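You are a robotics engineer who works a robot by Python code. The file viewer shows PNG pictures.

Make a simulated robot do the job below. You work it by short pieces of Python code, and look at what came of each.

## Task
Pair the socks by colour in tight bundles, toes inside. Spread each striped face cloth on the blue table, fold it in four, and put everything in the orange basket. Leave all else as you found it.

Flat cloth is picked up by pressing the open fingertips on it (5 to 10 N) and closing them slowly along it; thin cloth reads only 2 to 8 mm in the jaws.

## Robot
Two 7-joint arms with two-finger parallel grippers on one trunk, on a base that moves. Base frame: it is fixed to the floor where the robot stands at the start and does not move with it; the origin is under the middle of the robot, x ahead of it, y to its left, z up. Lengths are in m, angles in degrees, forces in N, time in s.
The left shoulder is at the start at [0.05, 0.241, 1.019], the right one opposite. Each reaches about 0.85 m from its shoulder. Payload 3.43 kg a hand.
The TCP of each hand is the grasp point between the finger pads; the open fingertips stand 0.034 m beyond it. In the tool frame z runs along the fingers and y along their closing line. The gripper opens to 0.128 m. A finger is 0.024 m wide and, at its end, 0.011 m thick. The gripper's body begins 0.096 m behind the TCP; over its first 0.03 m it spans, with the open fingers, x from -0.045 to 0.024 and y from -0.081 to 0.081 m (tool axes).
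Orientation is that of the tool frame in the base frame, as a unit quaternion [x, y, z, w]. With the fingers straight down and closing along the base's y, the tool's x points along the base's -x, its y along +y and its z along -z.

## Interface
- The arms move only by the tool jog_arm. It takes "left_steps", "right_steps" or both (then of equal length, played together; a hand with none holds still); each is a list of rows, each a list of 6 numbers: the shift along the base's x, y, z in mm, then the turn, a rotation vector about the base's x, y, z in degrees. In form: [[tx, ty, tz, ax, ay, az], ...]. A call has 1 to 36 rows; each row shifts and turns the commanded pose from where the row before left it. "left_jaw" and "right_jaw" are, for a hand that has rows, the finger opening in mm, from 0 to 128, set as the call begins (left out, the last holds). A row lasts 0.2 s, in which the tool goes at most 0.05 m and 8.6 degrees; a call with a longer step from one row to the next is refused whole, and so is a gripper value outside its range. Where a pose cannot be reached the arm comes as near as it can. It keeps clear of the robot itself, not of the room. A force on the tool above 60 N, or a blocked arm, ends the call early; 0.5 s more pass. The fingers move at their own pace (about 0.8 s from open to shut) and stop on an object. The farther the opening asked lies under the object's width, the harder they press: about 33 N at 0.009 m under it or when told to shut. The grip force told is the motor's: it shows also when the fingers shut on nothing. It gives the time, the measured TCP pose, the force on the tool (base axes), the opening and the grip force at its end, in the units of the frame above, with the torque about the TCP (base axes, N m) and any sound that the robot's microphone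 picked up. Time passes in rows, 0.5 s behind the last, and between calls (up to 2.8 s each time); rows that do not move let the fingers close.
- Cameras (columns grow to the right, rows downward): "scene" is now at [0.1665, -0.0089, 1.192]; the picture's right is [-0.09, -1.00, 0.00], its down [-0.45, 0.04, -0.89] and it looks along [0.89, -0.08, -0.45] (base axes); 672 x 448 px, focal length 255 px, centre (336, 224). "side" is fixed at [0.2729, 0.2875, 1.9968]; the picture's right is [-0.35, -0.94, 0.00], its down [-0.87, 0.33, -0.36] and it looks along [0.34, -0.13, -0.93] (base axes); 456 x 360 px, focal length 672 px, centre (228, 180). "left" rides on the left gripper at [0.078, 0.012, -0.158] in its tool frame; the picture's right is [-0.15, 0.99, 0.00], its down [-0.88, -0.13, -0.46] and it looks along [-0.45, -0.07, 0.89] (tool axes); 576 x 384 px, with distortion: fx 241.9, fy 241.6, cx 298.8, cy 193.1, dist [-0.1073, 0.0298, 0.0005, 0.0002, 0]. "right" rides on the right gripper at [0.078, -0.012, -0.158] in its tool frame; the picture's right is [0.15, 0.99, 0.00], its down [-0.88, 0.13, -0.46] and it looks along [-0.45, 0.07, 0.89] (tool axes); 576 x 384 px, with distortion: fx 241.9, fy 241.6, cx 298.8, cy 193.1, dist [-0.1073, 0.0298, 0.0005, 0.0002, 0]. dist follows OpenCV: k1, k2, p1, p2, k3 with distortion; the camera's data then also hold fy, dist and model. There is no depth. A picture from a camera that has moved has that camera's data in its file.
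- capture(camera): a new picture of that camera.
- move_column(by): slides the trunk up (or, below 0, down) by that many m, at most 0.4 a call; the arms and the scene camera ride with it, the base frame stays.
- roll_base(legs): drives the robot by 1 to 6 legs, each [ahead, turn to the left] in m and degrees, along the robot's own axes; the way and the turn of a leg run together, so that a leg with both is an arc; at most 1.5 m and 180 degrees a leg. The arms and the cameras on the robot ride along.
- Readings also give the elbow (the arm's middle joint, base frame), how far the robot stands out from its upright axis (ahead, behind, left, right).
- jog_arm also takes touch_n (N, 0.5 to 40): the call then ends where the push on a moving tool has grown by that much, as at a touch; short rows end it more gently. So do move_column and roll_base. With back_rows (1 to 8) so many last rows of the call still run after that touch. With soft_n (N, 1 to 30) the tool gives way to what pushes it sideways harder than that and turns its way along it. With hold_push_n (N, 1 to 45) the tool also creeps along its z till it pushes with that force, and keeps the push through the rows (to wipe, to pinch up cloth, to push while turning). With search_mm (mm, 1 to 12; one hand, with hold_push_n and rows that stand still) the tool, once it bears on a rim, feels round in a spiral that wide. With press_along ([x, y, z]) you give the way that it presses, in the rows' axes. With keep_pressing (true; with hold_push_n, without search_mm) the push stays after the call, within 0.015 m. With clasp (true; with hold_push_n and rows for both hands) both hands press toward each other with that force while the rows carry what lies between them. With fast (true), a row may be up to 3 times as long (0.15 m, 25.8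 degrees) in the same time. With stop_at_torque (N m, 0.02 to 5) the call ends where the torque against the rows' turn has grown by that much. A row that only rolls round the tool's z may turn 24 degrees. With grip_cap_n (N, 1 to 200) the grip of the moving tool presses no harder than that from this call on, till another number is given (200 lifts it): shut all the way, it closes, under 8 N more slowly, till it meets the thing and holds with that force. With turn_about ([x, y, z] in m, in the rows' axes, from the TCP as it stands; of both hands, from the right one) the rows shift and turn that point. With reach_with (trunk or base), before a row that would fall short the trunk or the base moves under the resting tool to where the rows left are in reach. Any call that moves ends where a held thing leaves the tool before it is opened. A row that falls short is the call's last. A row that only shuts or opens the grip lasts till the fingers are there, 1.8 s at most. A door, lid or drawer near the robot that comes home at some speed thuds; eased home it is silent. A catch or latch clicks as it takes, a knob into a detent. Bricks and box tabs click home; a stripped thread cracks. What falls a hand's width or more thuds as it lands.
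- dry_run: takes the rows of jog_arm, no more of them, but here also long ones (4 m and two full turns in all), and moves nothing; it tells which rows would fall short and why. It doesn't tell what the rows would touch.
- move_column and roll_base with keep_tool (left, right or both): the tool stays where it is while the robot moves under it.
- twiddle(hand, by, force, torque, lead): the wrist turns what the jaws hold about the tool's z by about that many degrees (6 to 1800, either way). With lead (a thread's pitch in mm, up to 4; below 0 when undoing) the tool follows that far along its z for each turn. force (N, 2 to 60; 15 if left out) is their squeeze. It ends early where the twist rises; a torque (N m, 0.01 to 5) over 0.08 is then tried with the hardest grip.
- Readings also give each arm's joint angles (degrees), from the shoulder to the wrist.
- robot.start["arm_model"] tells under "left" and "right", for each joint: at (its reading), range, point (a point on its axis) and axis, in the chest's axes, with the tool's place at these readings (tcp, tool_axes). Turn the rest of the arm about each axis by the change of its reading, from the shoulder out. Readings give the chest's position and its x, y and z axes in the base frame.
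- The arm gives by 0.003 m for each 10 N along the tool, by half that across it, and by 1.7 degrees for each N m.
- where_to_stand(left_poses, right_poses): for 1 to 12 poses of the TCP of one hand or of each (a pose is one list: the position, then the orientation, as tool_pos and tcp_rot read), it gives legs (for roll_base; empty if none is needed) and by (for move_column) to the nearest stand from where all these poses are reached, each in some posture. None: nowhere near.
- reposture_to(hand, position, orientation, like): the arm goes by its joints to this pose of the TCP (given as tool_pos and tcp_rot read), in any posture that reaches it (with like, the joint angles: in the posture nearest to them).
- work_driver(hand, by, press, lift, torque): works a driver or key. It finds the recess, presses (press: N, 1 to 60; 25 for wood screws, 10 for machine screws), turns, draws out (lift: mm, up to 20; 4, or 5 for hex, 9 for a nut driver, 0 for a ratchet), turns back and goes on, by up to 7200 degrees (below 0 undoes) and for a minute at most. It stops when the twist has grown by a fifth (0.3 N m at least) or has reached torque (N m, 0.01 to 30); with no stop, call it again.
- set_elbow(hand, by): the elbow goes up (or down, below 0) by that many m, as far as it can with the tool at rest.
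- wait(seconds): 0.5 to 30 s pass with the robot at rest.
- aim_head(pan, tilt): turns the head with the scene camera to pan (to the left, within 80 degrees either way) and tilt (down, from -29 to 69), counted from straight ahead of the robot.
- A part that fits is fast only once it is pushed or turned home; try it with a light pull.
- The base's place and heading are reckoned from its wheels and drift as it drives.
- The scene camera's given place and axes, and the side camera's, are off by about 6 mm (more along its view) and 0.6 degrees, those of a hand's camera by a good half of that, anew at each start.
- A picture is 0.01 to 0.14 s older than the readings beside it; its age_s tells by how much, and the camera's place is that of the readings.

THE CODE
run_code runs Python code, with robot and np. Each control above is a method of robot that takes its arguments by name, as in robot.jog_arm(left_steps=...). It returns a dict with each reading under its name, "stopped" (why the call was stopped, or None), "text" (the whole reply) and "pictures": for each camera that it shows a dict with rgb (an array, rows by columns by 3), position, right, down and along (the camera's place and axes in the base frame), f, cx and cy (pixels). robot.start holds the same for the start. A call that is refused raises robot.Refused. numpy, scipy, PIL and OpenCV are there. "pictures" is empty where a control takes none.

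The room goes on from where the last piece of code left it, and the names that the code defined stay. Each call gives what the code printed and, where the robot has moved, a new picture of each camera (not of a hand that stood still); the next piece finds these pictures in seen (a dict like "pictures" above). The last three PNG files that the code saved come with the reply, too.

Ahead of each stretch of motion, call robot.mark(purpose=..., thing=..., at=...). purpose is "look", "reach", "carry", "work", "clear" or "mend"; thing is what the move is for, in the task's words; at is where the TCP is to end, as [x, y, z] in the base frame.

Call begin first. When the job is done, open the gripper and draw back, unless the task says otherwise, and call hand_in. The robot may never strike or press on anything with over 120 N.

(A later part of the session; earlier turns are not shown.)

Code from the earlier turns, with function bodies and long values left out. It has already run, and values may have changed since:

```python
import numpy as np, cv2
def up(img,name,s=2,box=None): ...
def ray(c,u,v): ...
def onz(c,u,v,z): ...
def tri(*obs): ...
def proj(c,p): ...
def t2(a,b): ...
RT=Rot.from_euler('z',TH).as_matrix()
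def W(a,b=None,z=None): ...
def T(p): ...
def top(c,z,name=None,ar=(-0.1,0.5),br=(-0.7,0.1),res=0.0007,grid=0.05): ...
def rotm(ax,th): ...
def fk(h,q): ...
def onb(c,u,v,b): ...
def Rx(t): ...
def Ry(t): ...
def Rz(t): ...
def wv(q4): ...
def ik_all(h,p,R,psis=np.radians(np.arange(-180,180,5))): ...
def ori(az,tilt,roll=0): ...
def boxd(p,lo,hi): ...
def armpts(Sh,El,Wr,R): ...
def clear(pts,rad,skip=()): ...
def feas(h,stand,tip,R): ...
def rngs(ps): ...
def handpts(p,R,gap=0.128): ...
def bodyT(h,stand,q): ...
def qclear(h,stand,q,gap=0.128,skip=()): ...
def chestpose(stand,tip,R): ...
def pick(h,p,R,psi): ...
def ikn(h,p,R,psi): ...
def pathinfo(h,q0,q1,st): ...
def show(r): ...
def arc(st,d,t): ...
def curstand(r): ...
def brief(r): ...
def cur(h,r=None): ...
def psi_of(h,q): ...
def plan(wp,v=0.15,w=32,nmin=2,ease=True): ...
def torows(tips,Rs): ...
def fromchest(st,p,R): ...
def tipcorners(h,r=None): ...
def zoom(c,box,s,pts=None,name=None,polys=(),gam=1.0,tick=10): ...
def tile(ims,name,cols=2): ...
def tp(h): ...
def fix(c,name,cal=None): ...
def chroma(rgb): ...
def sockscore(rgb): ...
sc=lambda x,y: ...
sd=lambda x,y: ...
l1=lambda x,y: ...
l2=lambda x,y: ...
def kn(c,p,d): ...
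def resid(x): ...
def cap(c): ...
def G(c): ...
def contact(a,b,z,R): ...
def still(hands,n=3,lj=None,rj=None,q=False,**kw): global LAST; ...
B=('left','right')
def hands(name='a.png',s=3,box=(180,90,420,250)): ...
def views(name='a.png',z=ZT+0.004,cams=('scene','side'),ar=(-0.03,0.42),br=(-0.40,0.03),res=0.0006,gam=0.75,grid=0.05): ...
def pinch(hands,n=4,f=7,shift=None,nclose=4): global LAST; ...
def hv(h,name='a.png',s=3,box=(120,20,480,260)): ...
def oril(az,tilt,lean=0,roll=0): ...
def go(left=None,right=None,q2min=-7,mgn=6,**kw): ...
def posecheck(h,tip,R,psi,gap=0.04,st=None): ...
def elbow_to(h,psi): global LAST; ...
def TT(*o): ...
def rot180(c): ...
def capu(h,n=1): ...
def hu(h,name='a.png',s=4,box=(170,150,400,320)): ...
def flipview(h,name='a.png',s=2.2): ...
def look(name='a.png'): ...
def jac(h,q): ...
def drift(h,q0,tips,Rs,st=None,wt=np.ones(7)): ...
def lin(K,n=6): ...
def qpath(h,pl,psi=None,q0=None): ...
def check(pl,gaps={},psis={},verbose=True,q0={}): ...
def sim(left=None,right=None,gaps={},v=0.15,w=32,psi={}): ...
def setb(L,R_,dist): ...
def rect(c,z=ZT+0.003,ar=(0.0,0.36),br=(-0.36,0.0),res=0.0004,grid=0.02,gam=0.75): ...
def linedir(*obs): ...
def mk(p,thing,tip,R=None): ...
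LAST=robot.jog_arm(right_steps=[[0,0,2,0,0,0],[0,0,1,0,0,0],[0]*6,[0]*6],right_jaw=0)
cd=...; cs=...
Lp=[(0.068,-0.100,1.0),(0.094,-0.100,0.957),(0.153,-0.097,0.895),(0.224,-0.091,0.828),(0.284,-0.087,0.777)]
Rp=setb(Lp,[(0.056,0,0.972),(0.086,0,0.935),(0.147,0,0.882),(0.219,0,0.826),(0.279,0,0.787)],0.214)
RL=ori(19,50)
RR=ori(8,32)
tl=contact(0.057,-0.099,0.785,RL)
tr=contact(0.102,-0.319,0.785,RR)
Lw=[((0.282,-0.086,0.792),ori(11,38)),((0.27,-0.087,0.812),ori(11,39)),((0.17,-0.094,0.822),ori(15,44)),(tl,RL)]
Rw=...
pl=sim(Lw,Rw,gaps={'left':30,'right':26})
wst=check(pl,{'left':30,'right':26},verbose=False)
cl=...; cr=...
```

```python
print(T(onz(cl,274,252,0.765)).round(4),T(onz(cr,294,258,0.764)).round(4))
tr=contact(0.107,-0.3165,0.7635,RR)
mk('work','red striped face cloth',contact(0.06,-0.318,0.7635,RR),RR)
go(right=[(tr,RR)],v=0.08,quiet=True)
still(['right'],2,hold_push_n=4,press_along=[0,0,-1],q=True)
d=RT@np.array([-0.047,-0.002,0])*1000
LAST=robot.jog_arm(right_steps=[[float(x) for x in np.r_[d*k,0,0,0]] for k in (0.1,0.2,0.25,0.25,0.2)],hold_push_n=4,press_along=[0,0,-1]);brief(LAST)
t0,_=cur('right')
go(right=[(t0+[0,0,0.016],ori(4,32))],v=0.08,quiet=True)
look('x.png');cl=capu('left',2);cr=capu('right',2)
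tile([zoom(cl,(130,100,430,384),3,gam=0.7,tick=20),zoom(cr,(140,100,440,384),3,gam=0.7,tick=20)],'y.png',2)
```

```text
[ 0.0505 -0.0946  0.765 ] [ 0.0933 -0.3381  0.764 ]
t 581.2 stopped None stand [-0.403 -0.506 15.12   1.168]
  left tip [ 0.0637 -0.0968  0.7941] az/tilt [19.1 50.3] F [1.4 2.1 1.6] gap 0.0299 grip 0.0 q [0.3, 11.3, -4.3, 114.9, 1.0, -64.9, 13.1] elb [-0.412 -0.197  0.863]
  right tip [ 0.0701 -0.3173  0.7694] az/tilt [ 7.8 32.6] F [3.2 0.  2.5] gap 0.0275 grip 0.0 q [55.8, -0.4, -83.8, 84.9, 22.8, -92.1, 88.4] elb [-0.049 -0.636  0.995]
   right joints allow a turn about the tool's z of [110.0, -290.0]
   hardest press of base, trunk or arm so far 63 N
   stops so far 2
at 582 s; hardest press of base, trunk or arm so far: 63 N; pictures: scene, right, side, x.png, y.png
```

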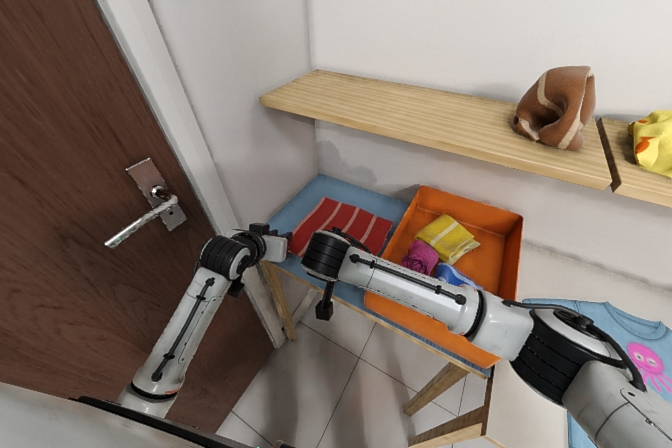

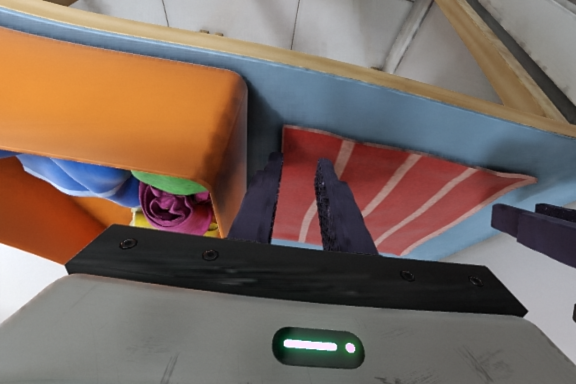

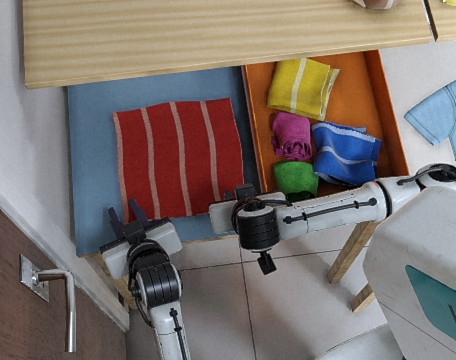

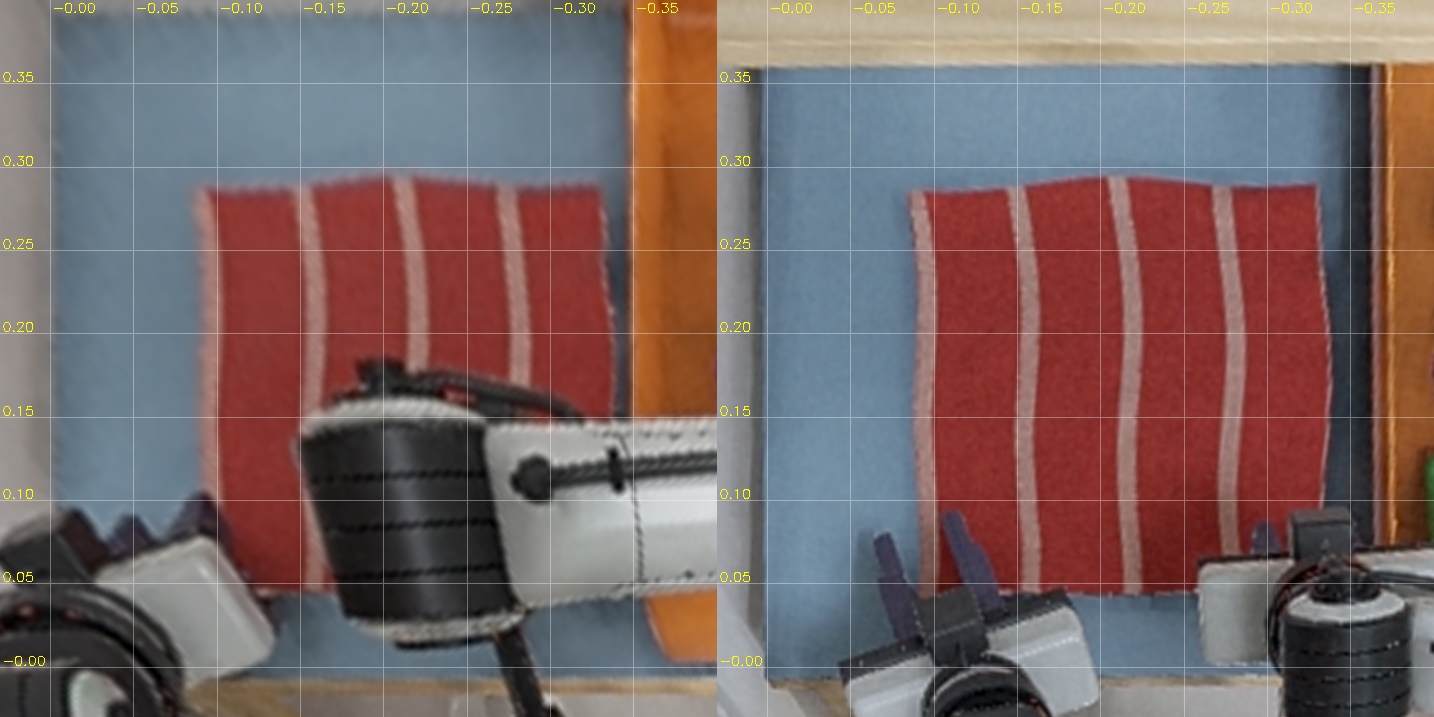

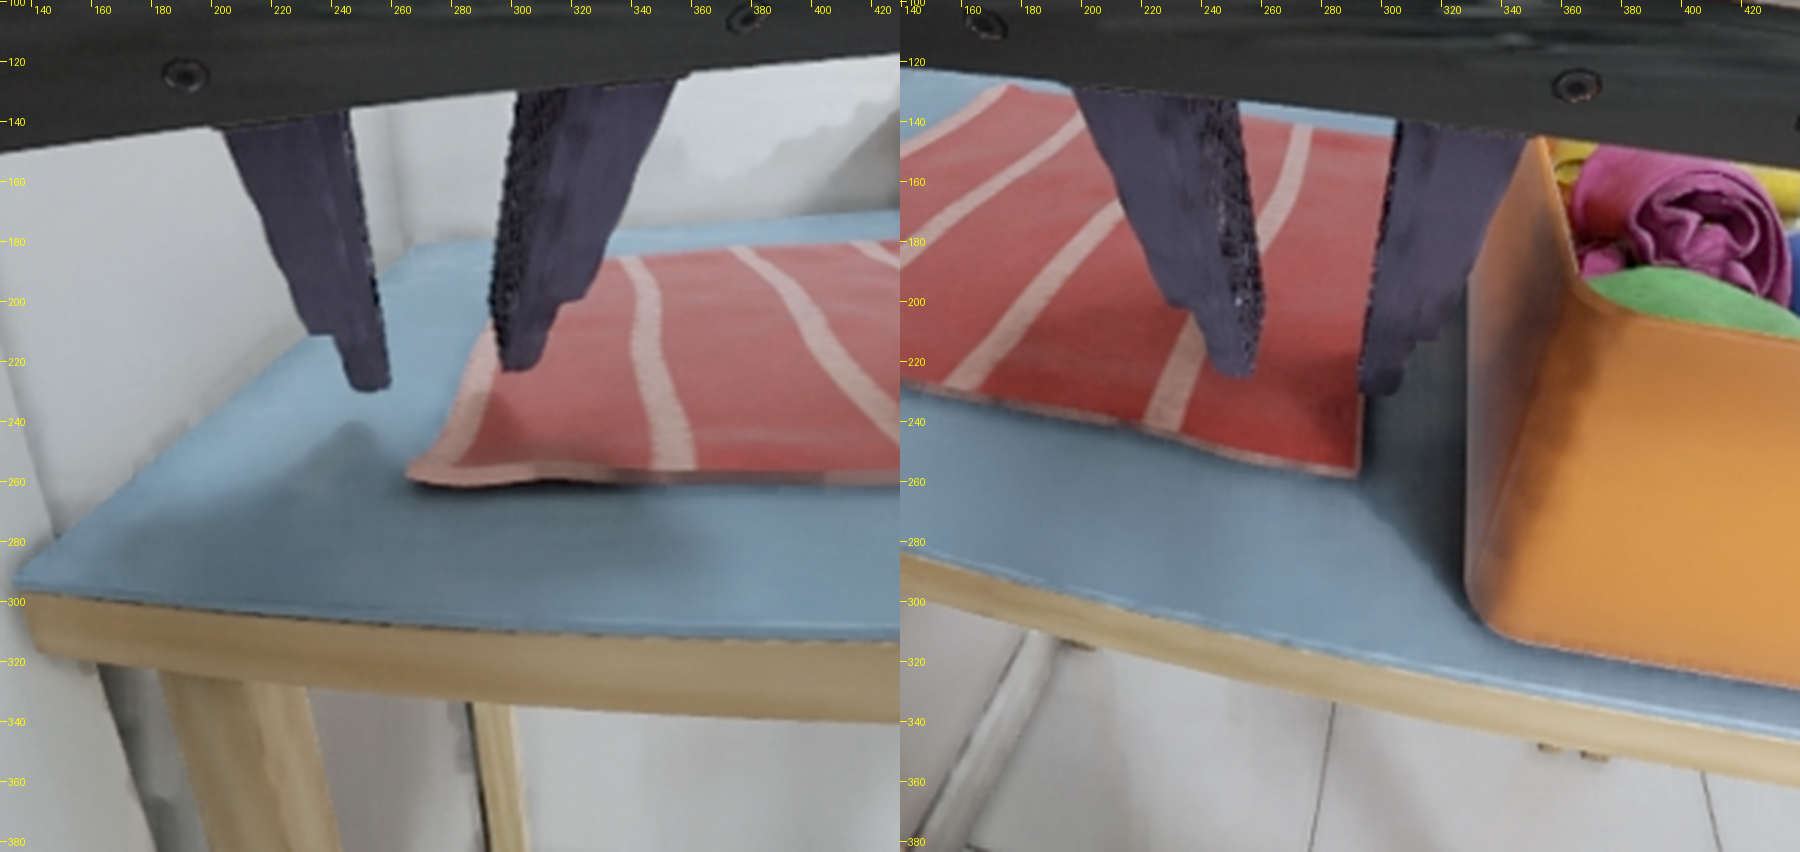

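```python
Bc=T(onz(cl,265,255,0.765));Dc=T(onz(cr,292,256,0.764));print(Bc.round(4),Dc.round(4))
RL=ori(19,50);RR=ori(3,32)
tl=contact(Bc[0]+0.010,Bc[1]-0.006,0.7635,RL);tr=contact(Dc[0]+0.010,max(Dc[1]+0.011,-0.3215),0.7635,RR);print(tl,tr)
mk('reach','red striped face cloth',tl,RL)
go(left=[(tl,RL)],right=[(tr,RR)],v=0.08,quiet=True)
pinch(B,n=3,f=7,shift={'left':-0.011*RL[:,1],'right':0.011*RR[:,1]},nclose=6)
cl=capu('left',1);cr=capu('right',1)
tile([zoom(cl,(130,100,430,330),3,gam=0.7,tick=20),zoom(cr,(140,100,440,330),3,gam=0.7,tick=20)],'y.png',2)
```

```text
[ 0.0454 -0.0886  0.765 ] [ 0.043  -0.3354  0.764 ]
[ 0.0617 -0.0924  0.7715] [ 0.0619 -0.321   0.7691]
pressed [('left', array([ 0.0612, -0.0922,  0.7718]), 6.3), ('right', array([ 0.0624, -0.3205,  0.769 ]), 7.9)]
t 585.8 stopped None stand [-0.404 -0.506 15.126  1.168]
  left tip [ 0.0643 -0.1031  0.7718] az/tilt [19.1 50.1] F [-1.1  0.6  6.4] gap 0.0024 grip 33.0 q [-1.0, 9.9, -5.0, 112.0, -0.7, -61.0, 13.8] elb [-0.417 -0.206  0.862]
  right tip [ 0.0612 -0.3091  0.769 ] az/tilt [ 3.  32.4] F [-0.2  0.1  6.4] gap 0.0034 grip 33.2 q [54.7, -4.7, -82.8, 80.9, 21.3, -95.0, 91.9] elb [-0.06  -0.616  0.992]
   left joints allow a turn about the tool's z of [300.0, -30.0]
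   right joints allow a turn about the tool's z of [100.0, -290.0]
   hardest press of base, trunk or arm so far 63 N
   stops so far 2
at 586 s; hardest press of base, trunk or arm so far: 63 N; pictures: scene, right, left, side, y.png
```

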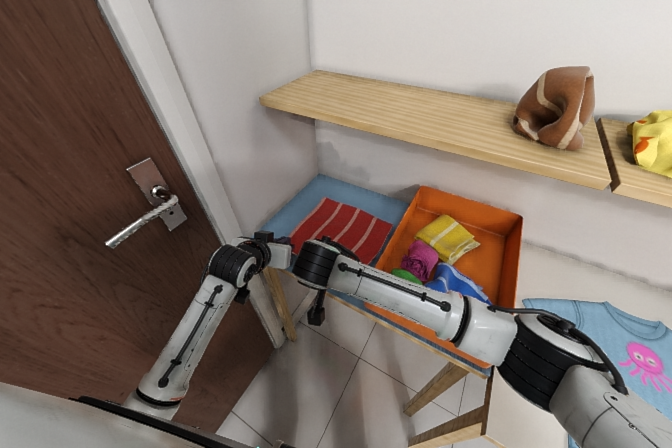

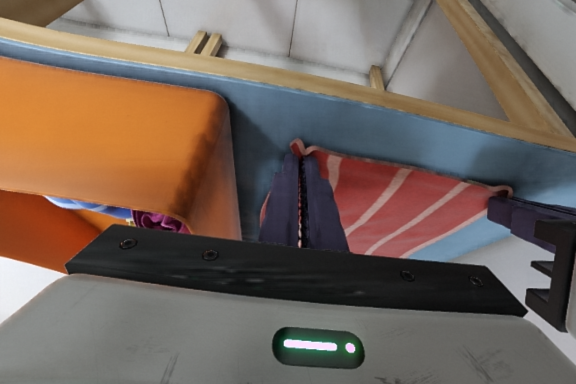

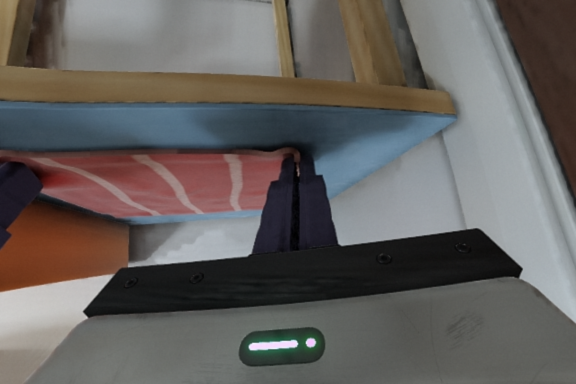

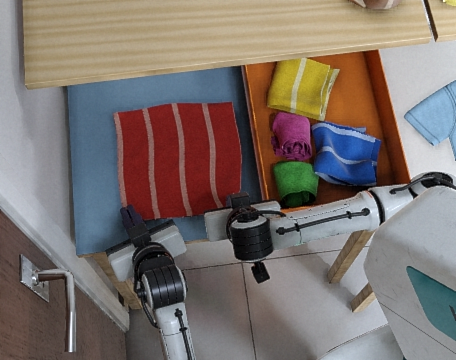

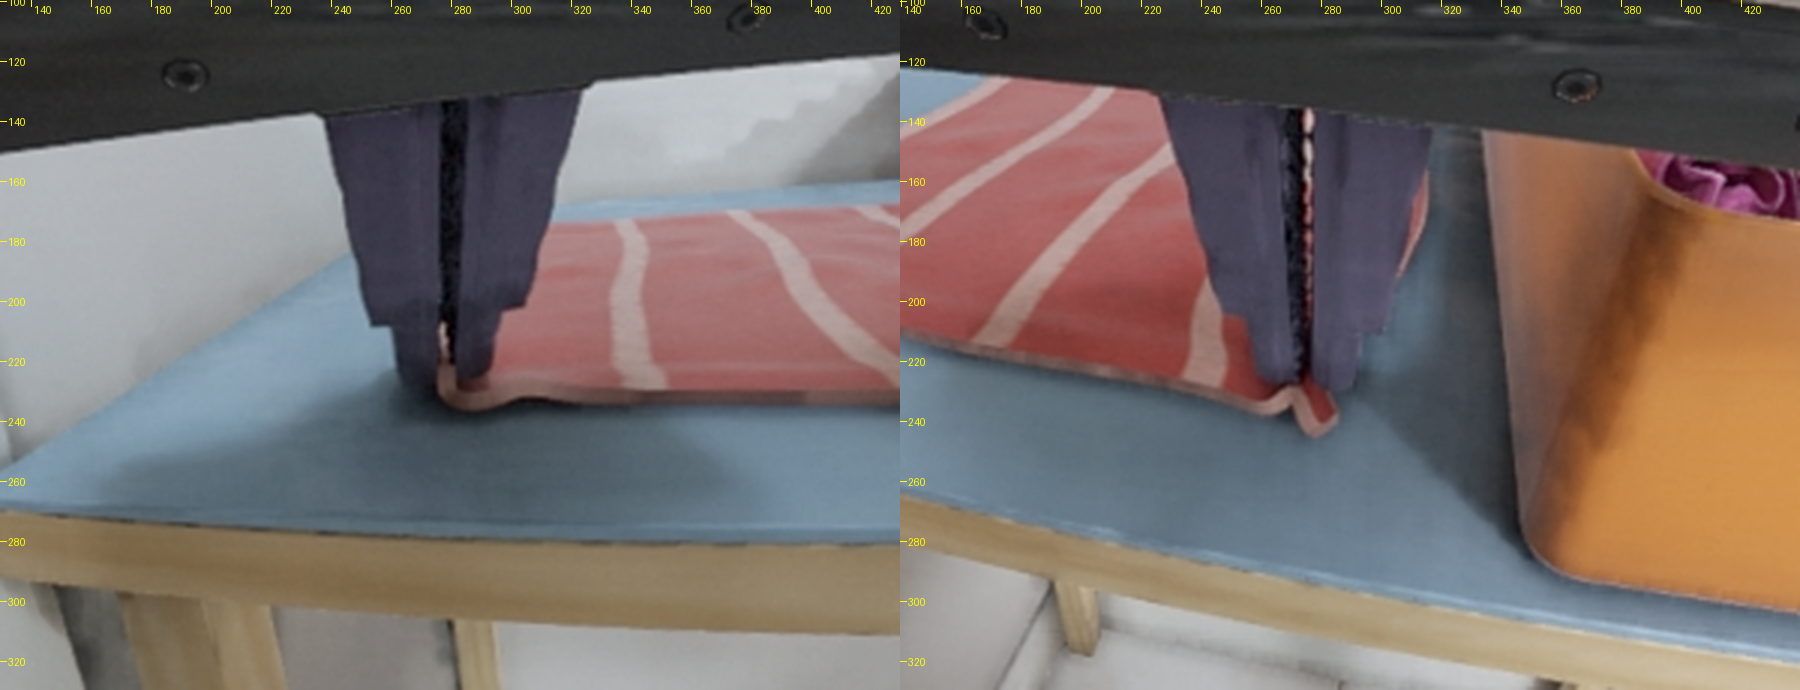

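```python
cd=capu('side',2)
FL=T(onz(cd,113,112,0.764));FR=T(onz(cd,231,101.5,0.764));print(FL.round(4),FR.round(4))
aL=FL[0]-0.025;aR=FR[0]-0.028;bL=-0.103;bR=-0.306
def arc(a0,a1,b0,b1):
    return [(a0+(a1-a0)*k,b0+(b1-b0)*k,z) for k,z in ((0.08,0.817),(0.27,0.857),(0.51,0.871),(0.78,0.853),(0.945,0.818),(1,0.785))]
Lp=arc(0.064,aL,-0.103,bL);Rp=arc(0.061,aR,-0.309,bR)
Lw=list(zip(Lp,[ori(18,49),ori(17,48),ori(16,47),ori(14,44),ori(13,40),ori(12,38)]))
Rw=list(zip(Rp,[ori(4,34),ori(7,38),ori(10,41),ori(11,41),ori(12,38),ori(12,36)]))
pl=sim(Lw,Rw,v=0.12);wst=check(pl,verbose=False)
if min(wst.values())>0.008:
    mk('work','red striped face cloth',Lw[-1][0],Lw[-1][1])
    go(left=Lw,right=Rw,v=0.12,hold=1,quiet=True);brief(LAST);look('x.png')
```

```text
[ 0.2858 -0.088   0.764 ] [ 0.2793 -0.3318  0.764 ]
  chk left rows 14 psi 12>11 arm 0.048 handle@13 hand 0.041 handle@3 joint (26.6, 'q2', 14) q2min 4 qend [ 45.   4. -11.  56.   8. -62.   4.]
  chk right rows 14 psi 59>66 arm 0.050 shelf@13 hand 0.025 bL@14 joint (16.1, 'q6', 4) q2min -5 qend [ 65.  -5. -77.  49.  29. -66.  64.]
  hands apart 0.012
t 589.2 stopped None stand [-0.403 -0.505 15.12   1.168]
  left tip [ 0.2614 -0.1027  0.7831] az/tilt [12.2 37.9] F [0.  1.7 3.2] gap 0.0024 grip 32.7 q [45.2, 3.5, -10.6, 55.6, 7.4, -62.0, 4.5] elb [-0.197 -0.184  0.964]
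  right tip [ 0.251  -0.307   0.7816] az/tilt [11.6 35.8] F [0.1 0.  1. ] gap 0.0031 grip 33.3 q [64.2, -5.4, -75.8, 48.2, 28.5, -66.0, 62.9] elb [-0.036 -0.606  1.039]
   left joints allow a turn about the tool's z of [210.0, -140.0]
   right joints allow a turn about the tool's z of [120.0, -250.0]
   hardest press of base, trunk or arm so far 63 N
   stops so far 2
at 589 s; hardest press of base, trunk or arm so far: 63 N; pictures: scene, right, left, side, x.png
```

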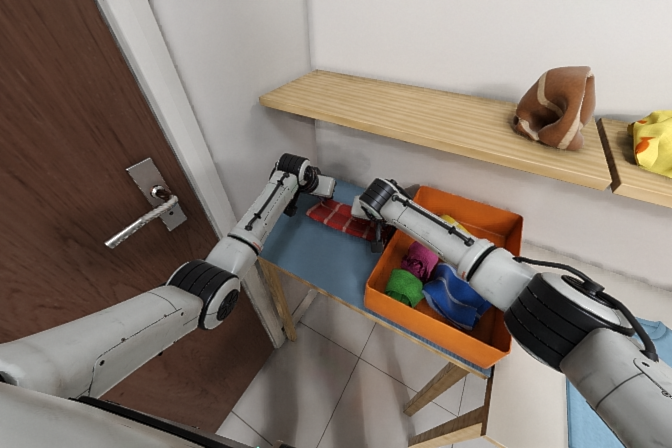

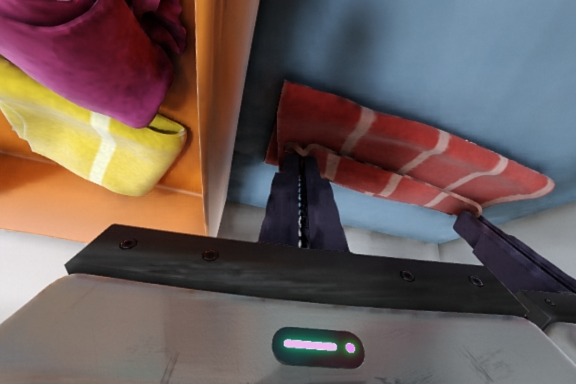

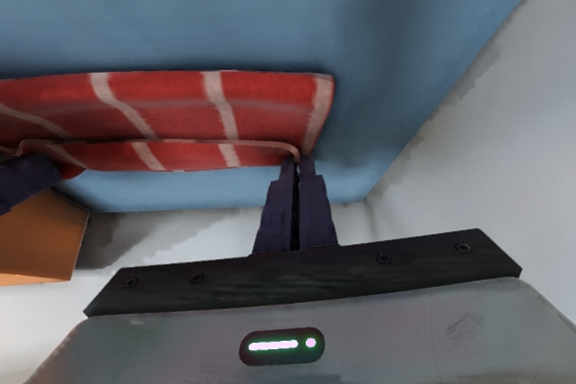

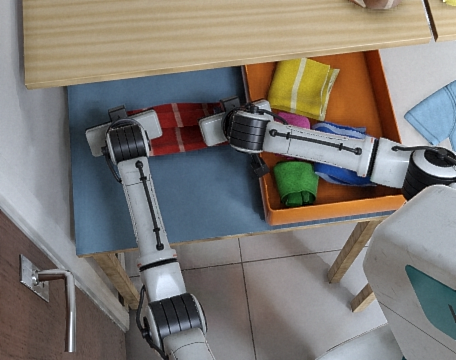

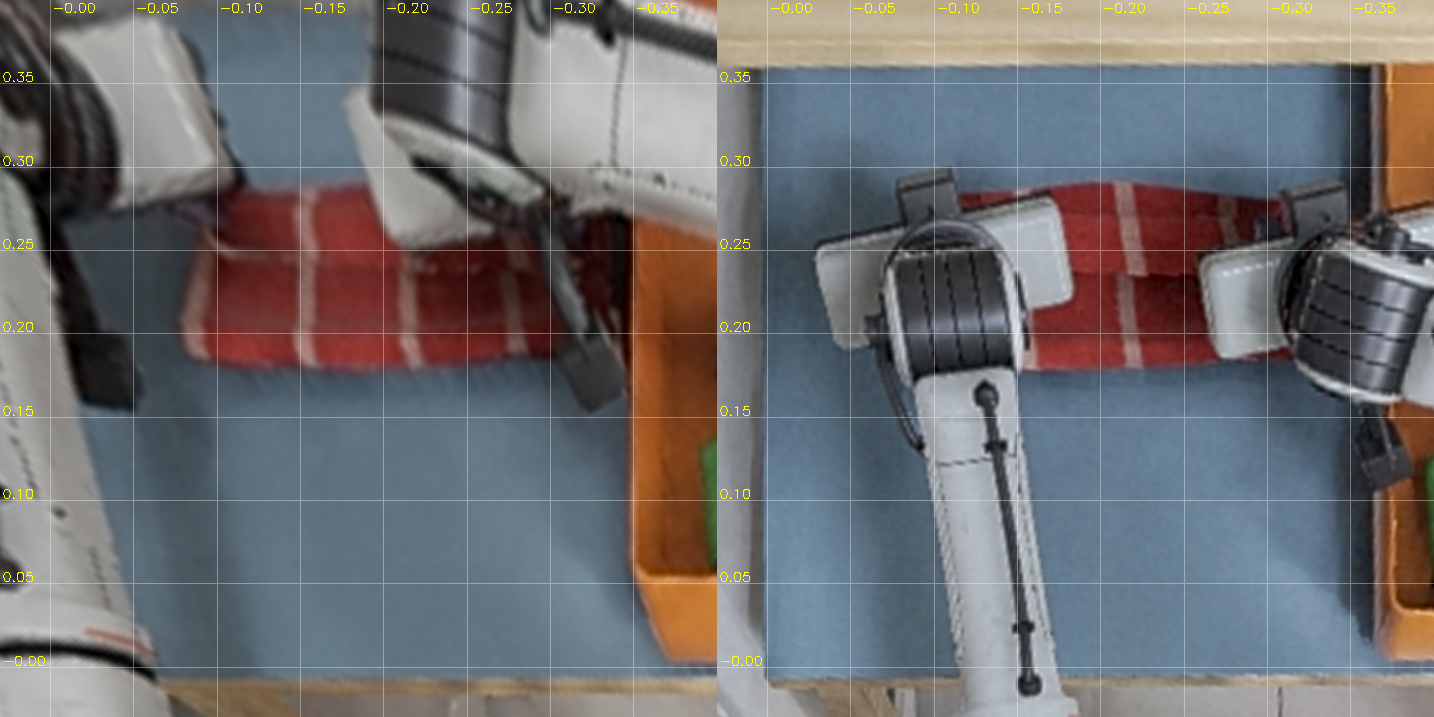

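```python
RL=oril(14,30,-4.5)
Lw=[((0.259,-0.103,0.806),ori(12,37)),((0.250,-0.102,0.83),oril(13,35,-2)),(contact(0.232,-0.104,0.815,RL),RL)]
Rw=[((0.249,-0.308,0.806),ori(12,36)),((0.215,-0.322,0.875),ori(15,45)),((0.155,-0.455,0.93),ori(25,55))]
pl=sim(Lw,Rw,gaps={'left':44,'right':24});wst=check(pl,{'left':44,'right':24},verbose=False);print(wst)
if min(wst.values())>0.005:
    mk('clear','red striped face cloth',Lw[-1][0],Lw[-1][1])
    still(B,2,lj=22,rj=22,q=True)
    go(left=Lw,right=Rw,lj=44,rj=24,quiet=True);brief(LAST);look('x.png')
    cl=capu('left',2)
    zoom(cl,(130,100,560,384),3,gam=0.7,tick=20,name='y.png')
```

```text
chk left rows 10 psi 10>9 arm 0.019 shelf@10 hand 0.035 wall@10 joint (26.5, 'q2', 0) q2min 3 qend [ 50.   4.  -8.  57.  11. -77.   4.]
  chk right rows 10 psi 65>74 arm 0.044 shelf@2 hand 0.014 bL@0 joint (17.7, 'q2', 0) q2min -5 qend [ 61.  40. -77. 126.  17. -79.  73.]
  hands apart 0.035
{'left': 0.019281258053987824, 'right': 0.014412956762893791}
t 592.6 stopped None stand [-0.403 -0.505 15.126  1.168]
  left tip [ 0.2407 -0.1016  0.8214] az/tilt [ 5.8 30.2] F [-0.5  2.8  0. ] gap 0.0445 grip 0.1 q [50.3, 4.4, -7.7, 57.4, 11.7, -77.0, 4.2] elb [-0.181 -0.174  0.985]
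  right tip [ 0.155  -0.455   0.9301] az/tilt [25.3 54.8] F [ 0.3  1.9 -1.6] gap 0.0252 grip 0.0 q [62.0, 40.6, -77.1, 125.6, 17.5, -79.0, 73.6] elb [-0.03  -0.848  1.055]
   left joints allow a turn about the tool's z of [200.0, -180.0]
   right joints allow a turn about the tool's z of [160.0, -300.0]
   hardest press of base, trunk or arm so far 63 N
   stops so far 2
at 593 s; hardest press of base, trunk or arm so far: 63 N; pictures: scene, right, left, side, x.png, y.png
```

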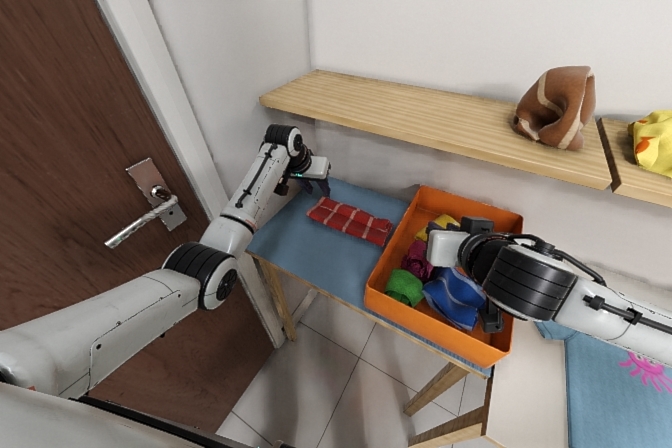

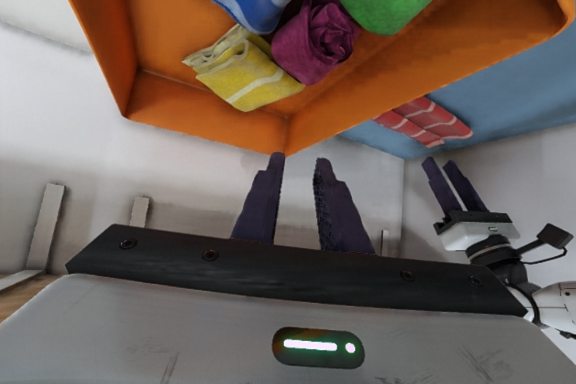

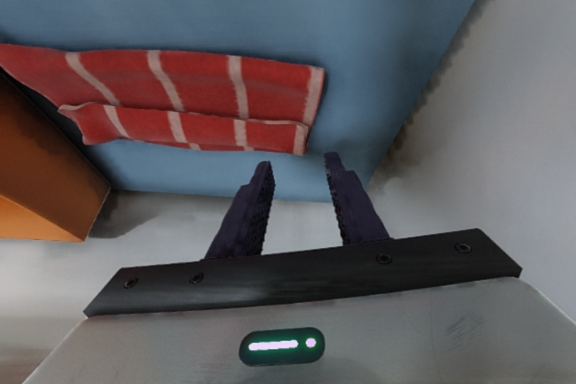

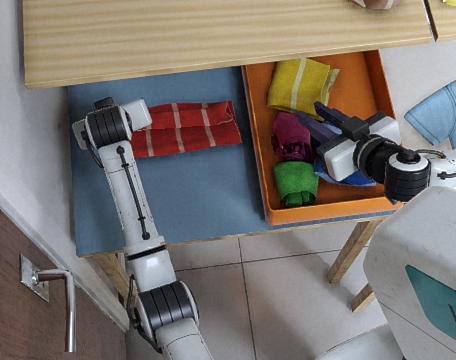

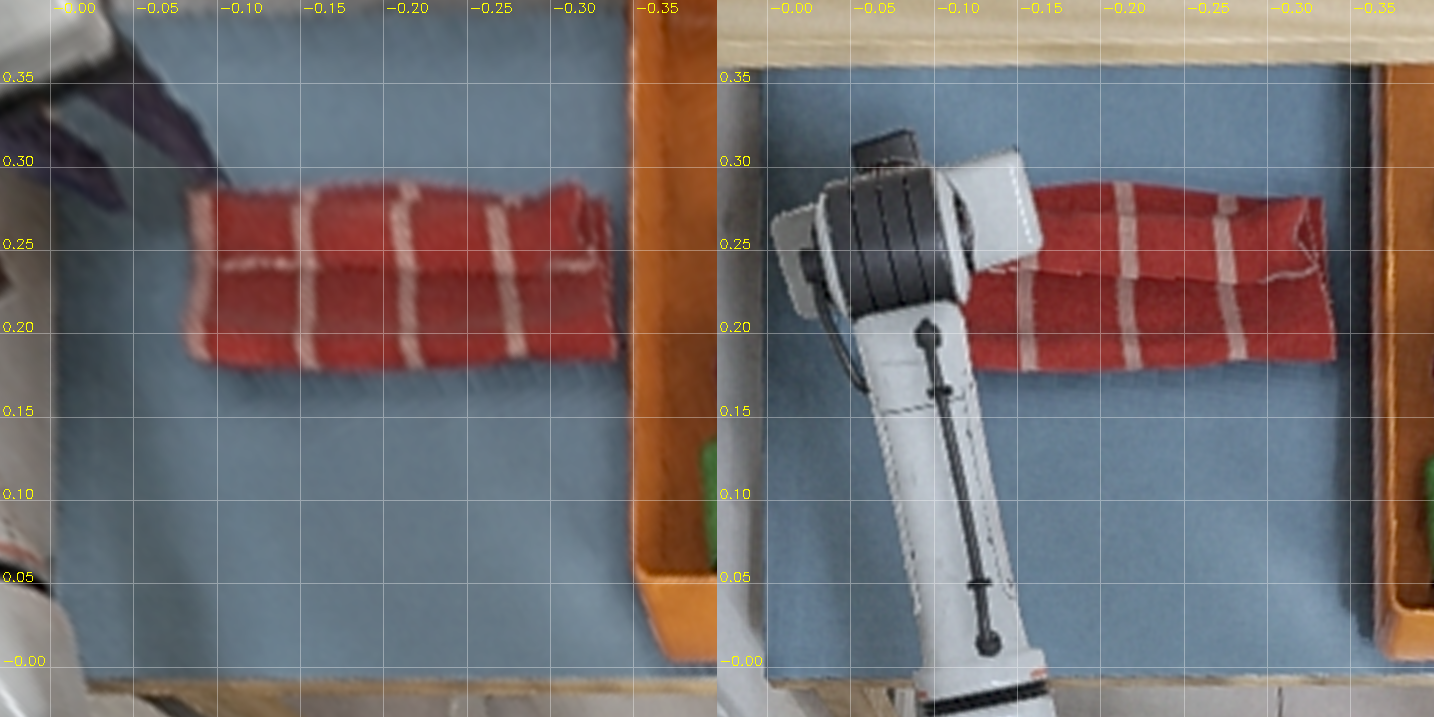

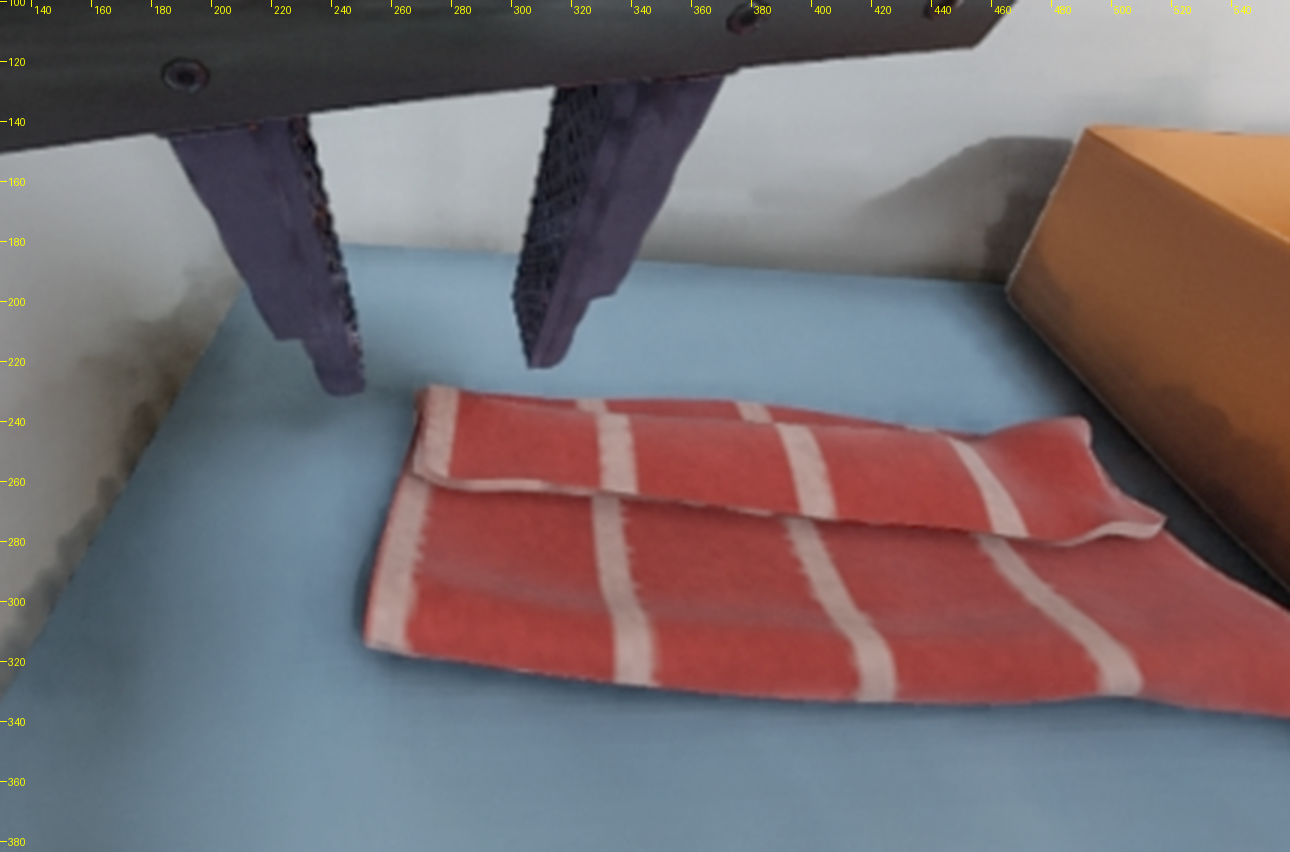

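```python
cd=capu('side',5);cs=capu('scene',5);cl=capu('left',4)
tile([zoom(cd,(130,90,250,170),8,gam=0.7),zoom(cs,(300,190,400,255),9.8,gam=0.7),zoom(cl,(310,225,530,345),4.4,gam=0.7)],'y.png',2)
```

```text
at 593 s; hardest press of base, trunk or arm so far: 63 N; pictures: y.png
```

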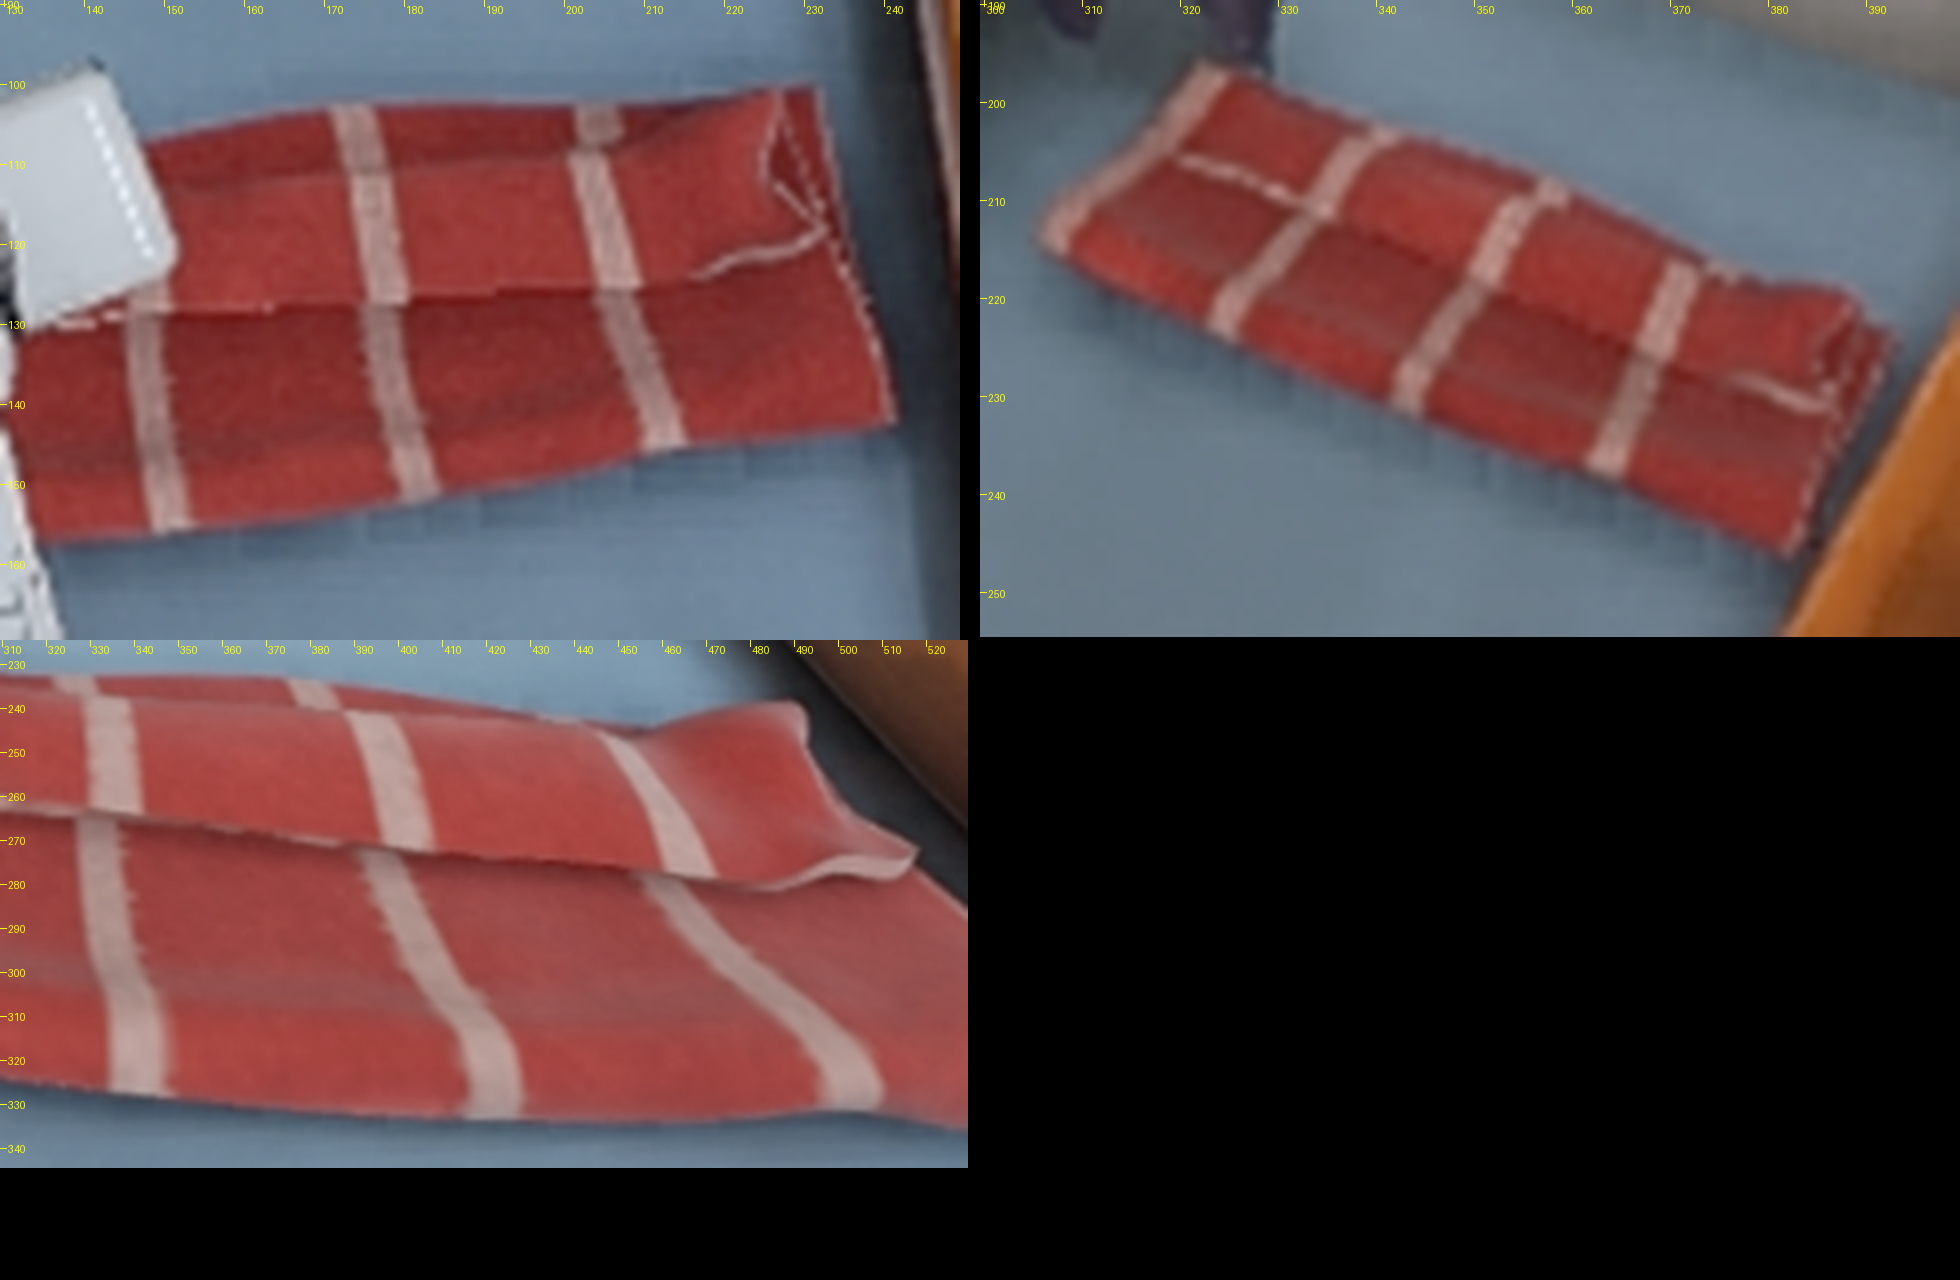

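```python
print('edge s1',TT((cl,336,263.5),(cd,148,128.3),(cs,334,210.7)))
print('edge s2',TT((cl,402,271.5),(cd,178,127.3),(cs,350.5,218)))
print('edge s3',TT((cl,466,277.5),(cd,207,125.5),(cs,368,226)))
print('bend s2',TT((cl,395,241),(cd,175.5,111),(cs,354.5,210)))
print('far s2',TT((cl,380,233.5),(cd,173.5,102.5)))
print('fold s2',TT((cl,421,333),(cd,182,151.5),(cs,343,231.5)))
print('bulge s2',TT((cl,418,312),(cd,180.5,144)))
```

```text
edge s1 (array([ 0.235 , -0.1579,  0.7732]), [0.0008, 0.001, 0.0002])
edge s2 (array([ 0.2295, -0.2175,  0.7749]), [0.0002, 0.0004, 0.0006])
edge s3 (array([ 0.2272, -0.2761,  0.7737]), [0.0006, 0.0007, 0.0003])
bend s2 (array([ 0.2601, -0.2163,  0.7835]), [0.001, 0.0016, 0.0012])
far s2 (array([ 0.2911, -0.2139,  0.7648]), [0.0005, 0.0005])
fold s2 (array([ 0.1792, -0.2201,  0.7651]), [0.0005, 0.0005, 0.0003])
bulge s2 (array([ 0.1915, -0.2188,  0.7739]), [0.0008, 0.0008])
at 593 s; hardest press of base, trunk or arm so far: 63 N; pictures: none, as the robot has not moved
```

```python
RL=ori(-1,38)
tl=contact(0.208,-0.210,0.765,RL)
Lw=[((0.225,-0.17,0.815),ori(4,35)),(tl+[0,0,0.022],RL),(tl,RL)]
pl=sim(Lw+[(tl+[-0.022,0,0],RL),(tl+[0.085,0,0.012],RL)],None,gaps={'left':110});wst=check(pl,{'left':110},verbose=False)
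if min(wst.values())>0.01:
    mk('mend','red striped face cloth',tl,RL)
    go(left=Lw,lj=110,v=0.11,quiet=True);brief(LAST)
    go(left=[(cur('left')[0]+[-0.023,0,0],RL)],v=0.04,quiet=True);brief(LAST)
    look('x.png');cl=capu('left',2);zoom(cl,(60,130,520,384),3,gam=0.7,tick=20,name='y.png')
```

```text
chk left rows 10 psi 9>10 arm 0.019 shelf@0 hand 0.035 wall@0 joint (19.0, 'q2', 10) q2min -4 qend [ 52.  -4. -15.  44.  11. -57.  -3.]
  hands apart 0.139
t 594.6 stopped None stand [-0.403 -0.506 15.12   1.168]
  left tip [ 0.2162 -0.2102  0.773 ] az/tilt [-1.1 38.1] F [0.7 0.5 5.4] gap 0.1102 grip 0.2 q [32.4, 1.7, -15.6, 76.2, 10.7, -69.0, -0.9] elb [-0.242 -0.209  0.916]
  right tip [ 0.1549 -0.4549  0.9305] az/tilt [25.3 54.8] F [ 1.1  2.4 -1.7] gap 0.0252 grip 0.1 q [62.1, 40.5, -77.1, 125.5, 17.5, -79.2, 73.6] elb [-0.029 -0.847  1.055]
   left joints allow a turn about the tool's z of [260.0, -90.0]
   hardest press of base, trunk or arm so far 63 N
   stops so far 2
t 595.7 stopped None stand [-0.403 -0.506 15.12   1.168]
  left tip [ 0.1943 -0.2108  0.7732] az/tilt [-0.9 38.5] F [1.6 1.4 6. ] gap 0.1102 grip 0.1 q [28.1, 2.8, -15.4, 83.0, 10.4, -70.9, 0.0] elb [-0.263 -0.207  0.903]
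  right tip [ 0.155  -0.4549  0.9304] az/tilt [25.3 54.8] F [ 1.1  2.4 -1.7] gap 0.0252 grip 0.1 q [62.1, 40.5, -77.1, 125.5, 17.5, -79.2, 73.6] elb [-0.029 -0.847  1.055]
   left joints allow a turn about the tool's z of [270.0, -80.0]
   hardest press of base, trunk or arm so far 63 N
   stops so far 2
at 596 s; hardest press of base, trunk or arm so far: 63 N; pictures: scene, left, side, x.png, y.png
```

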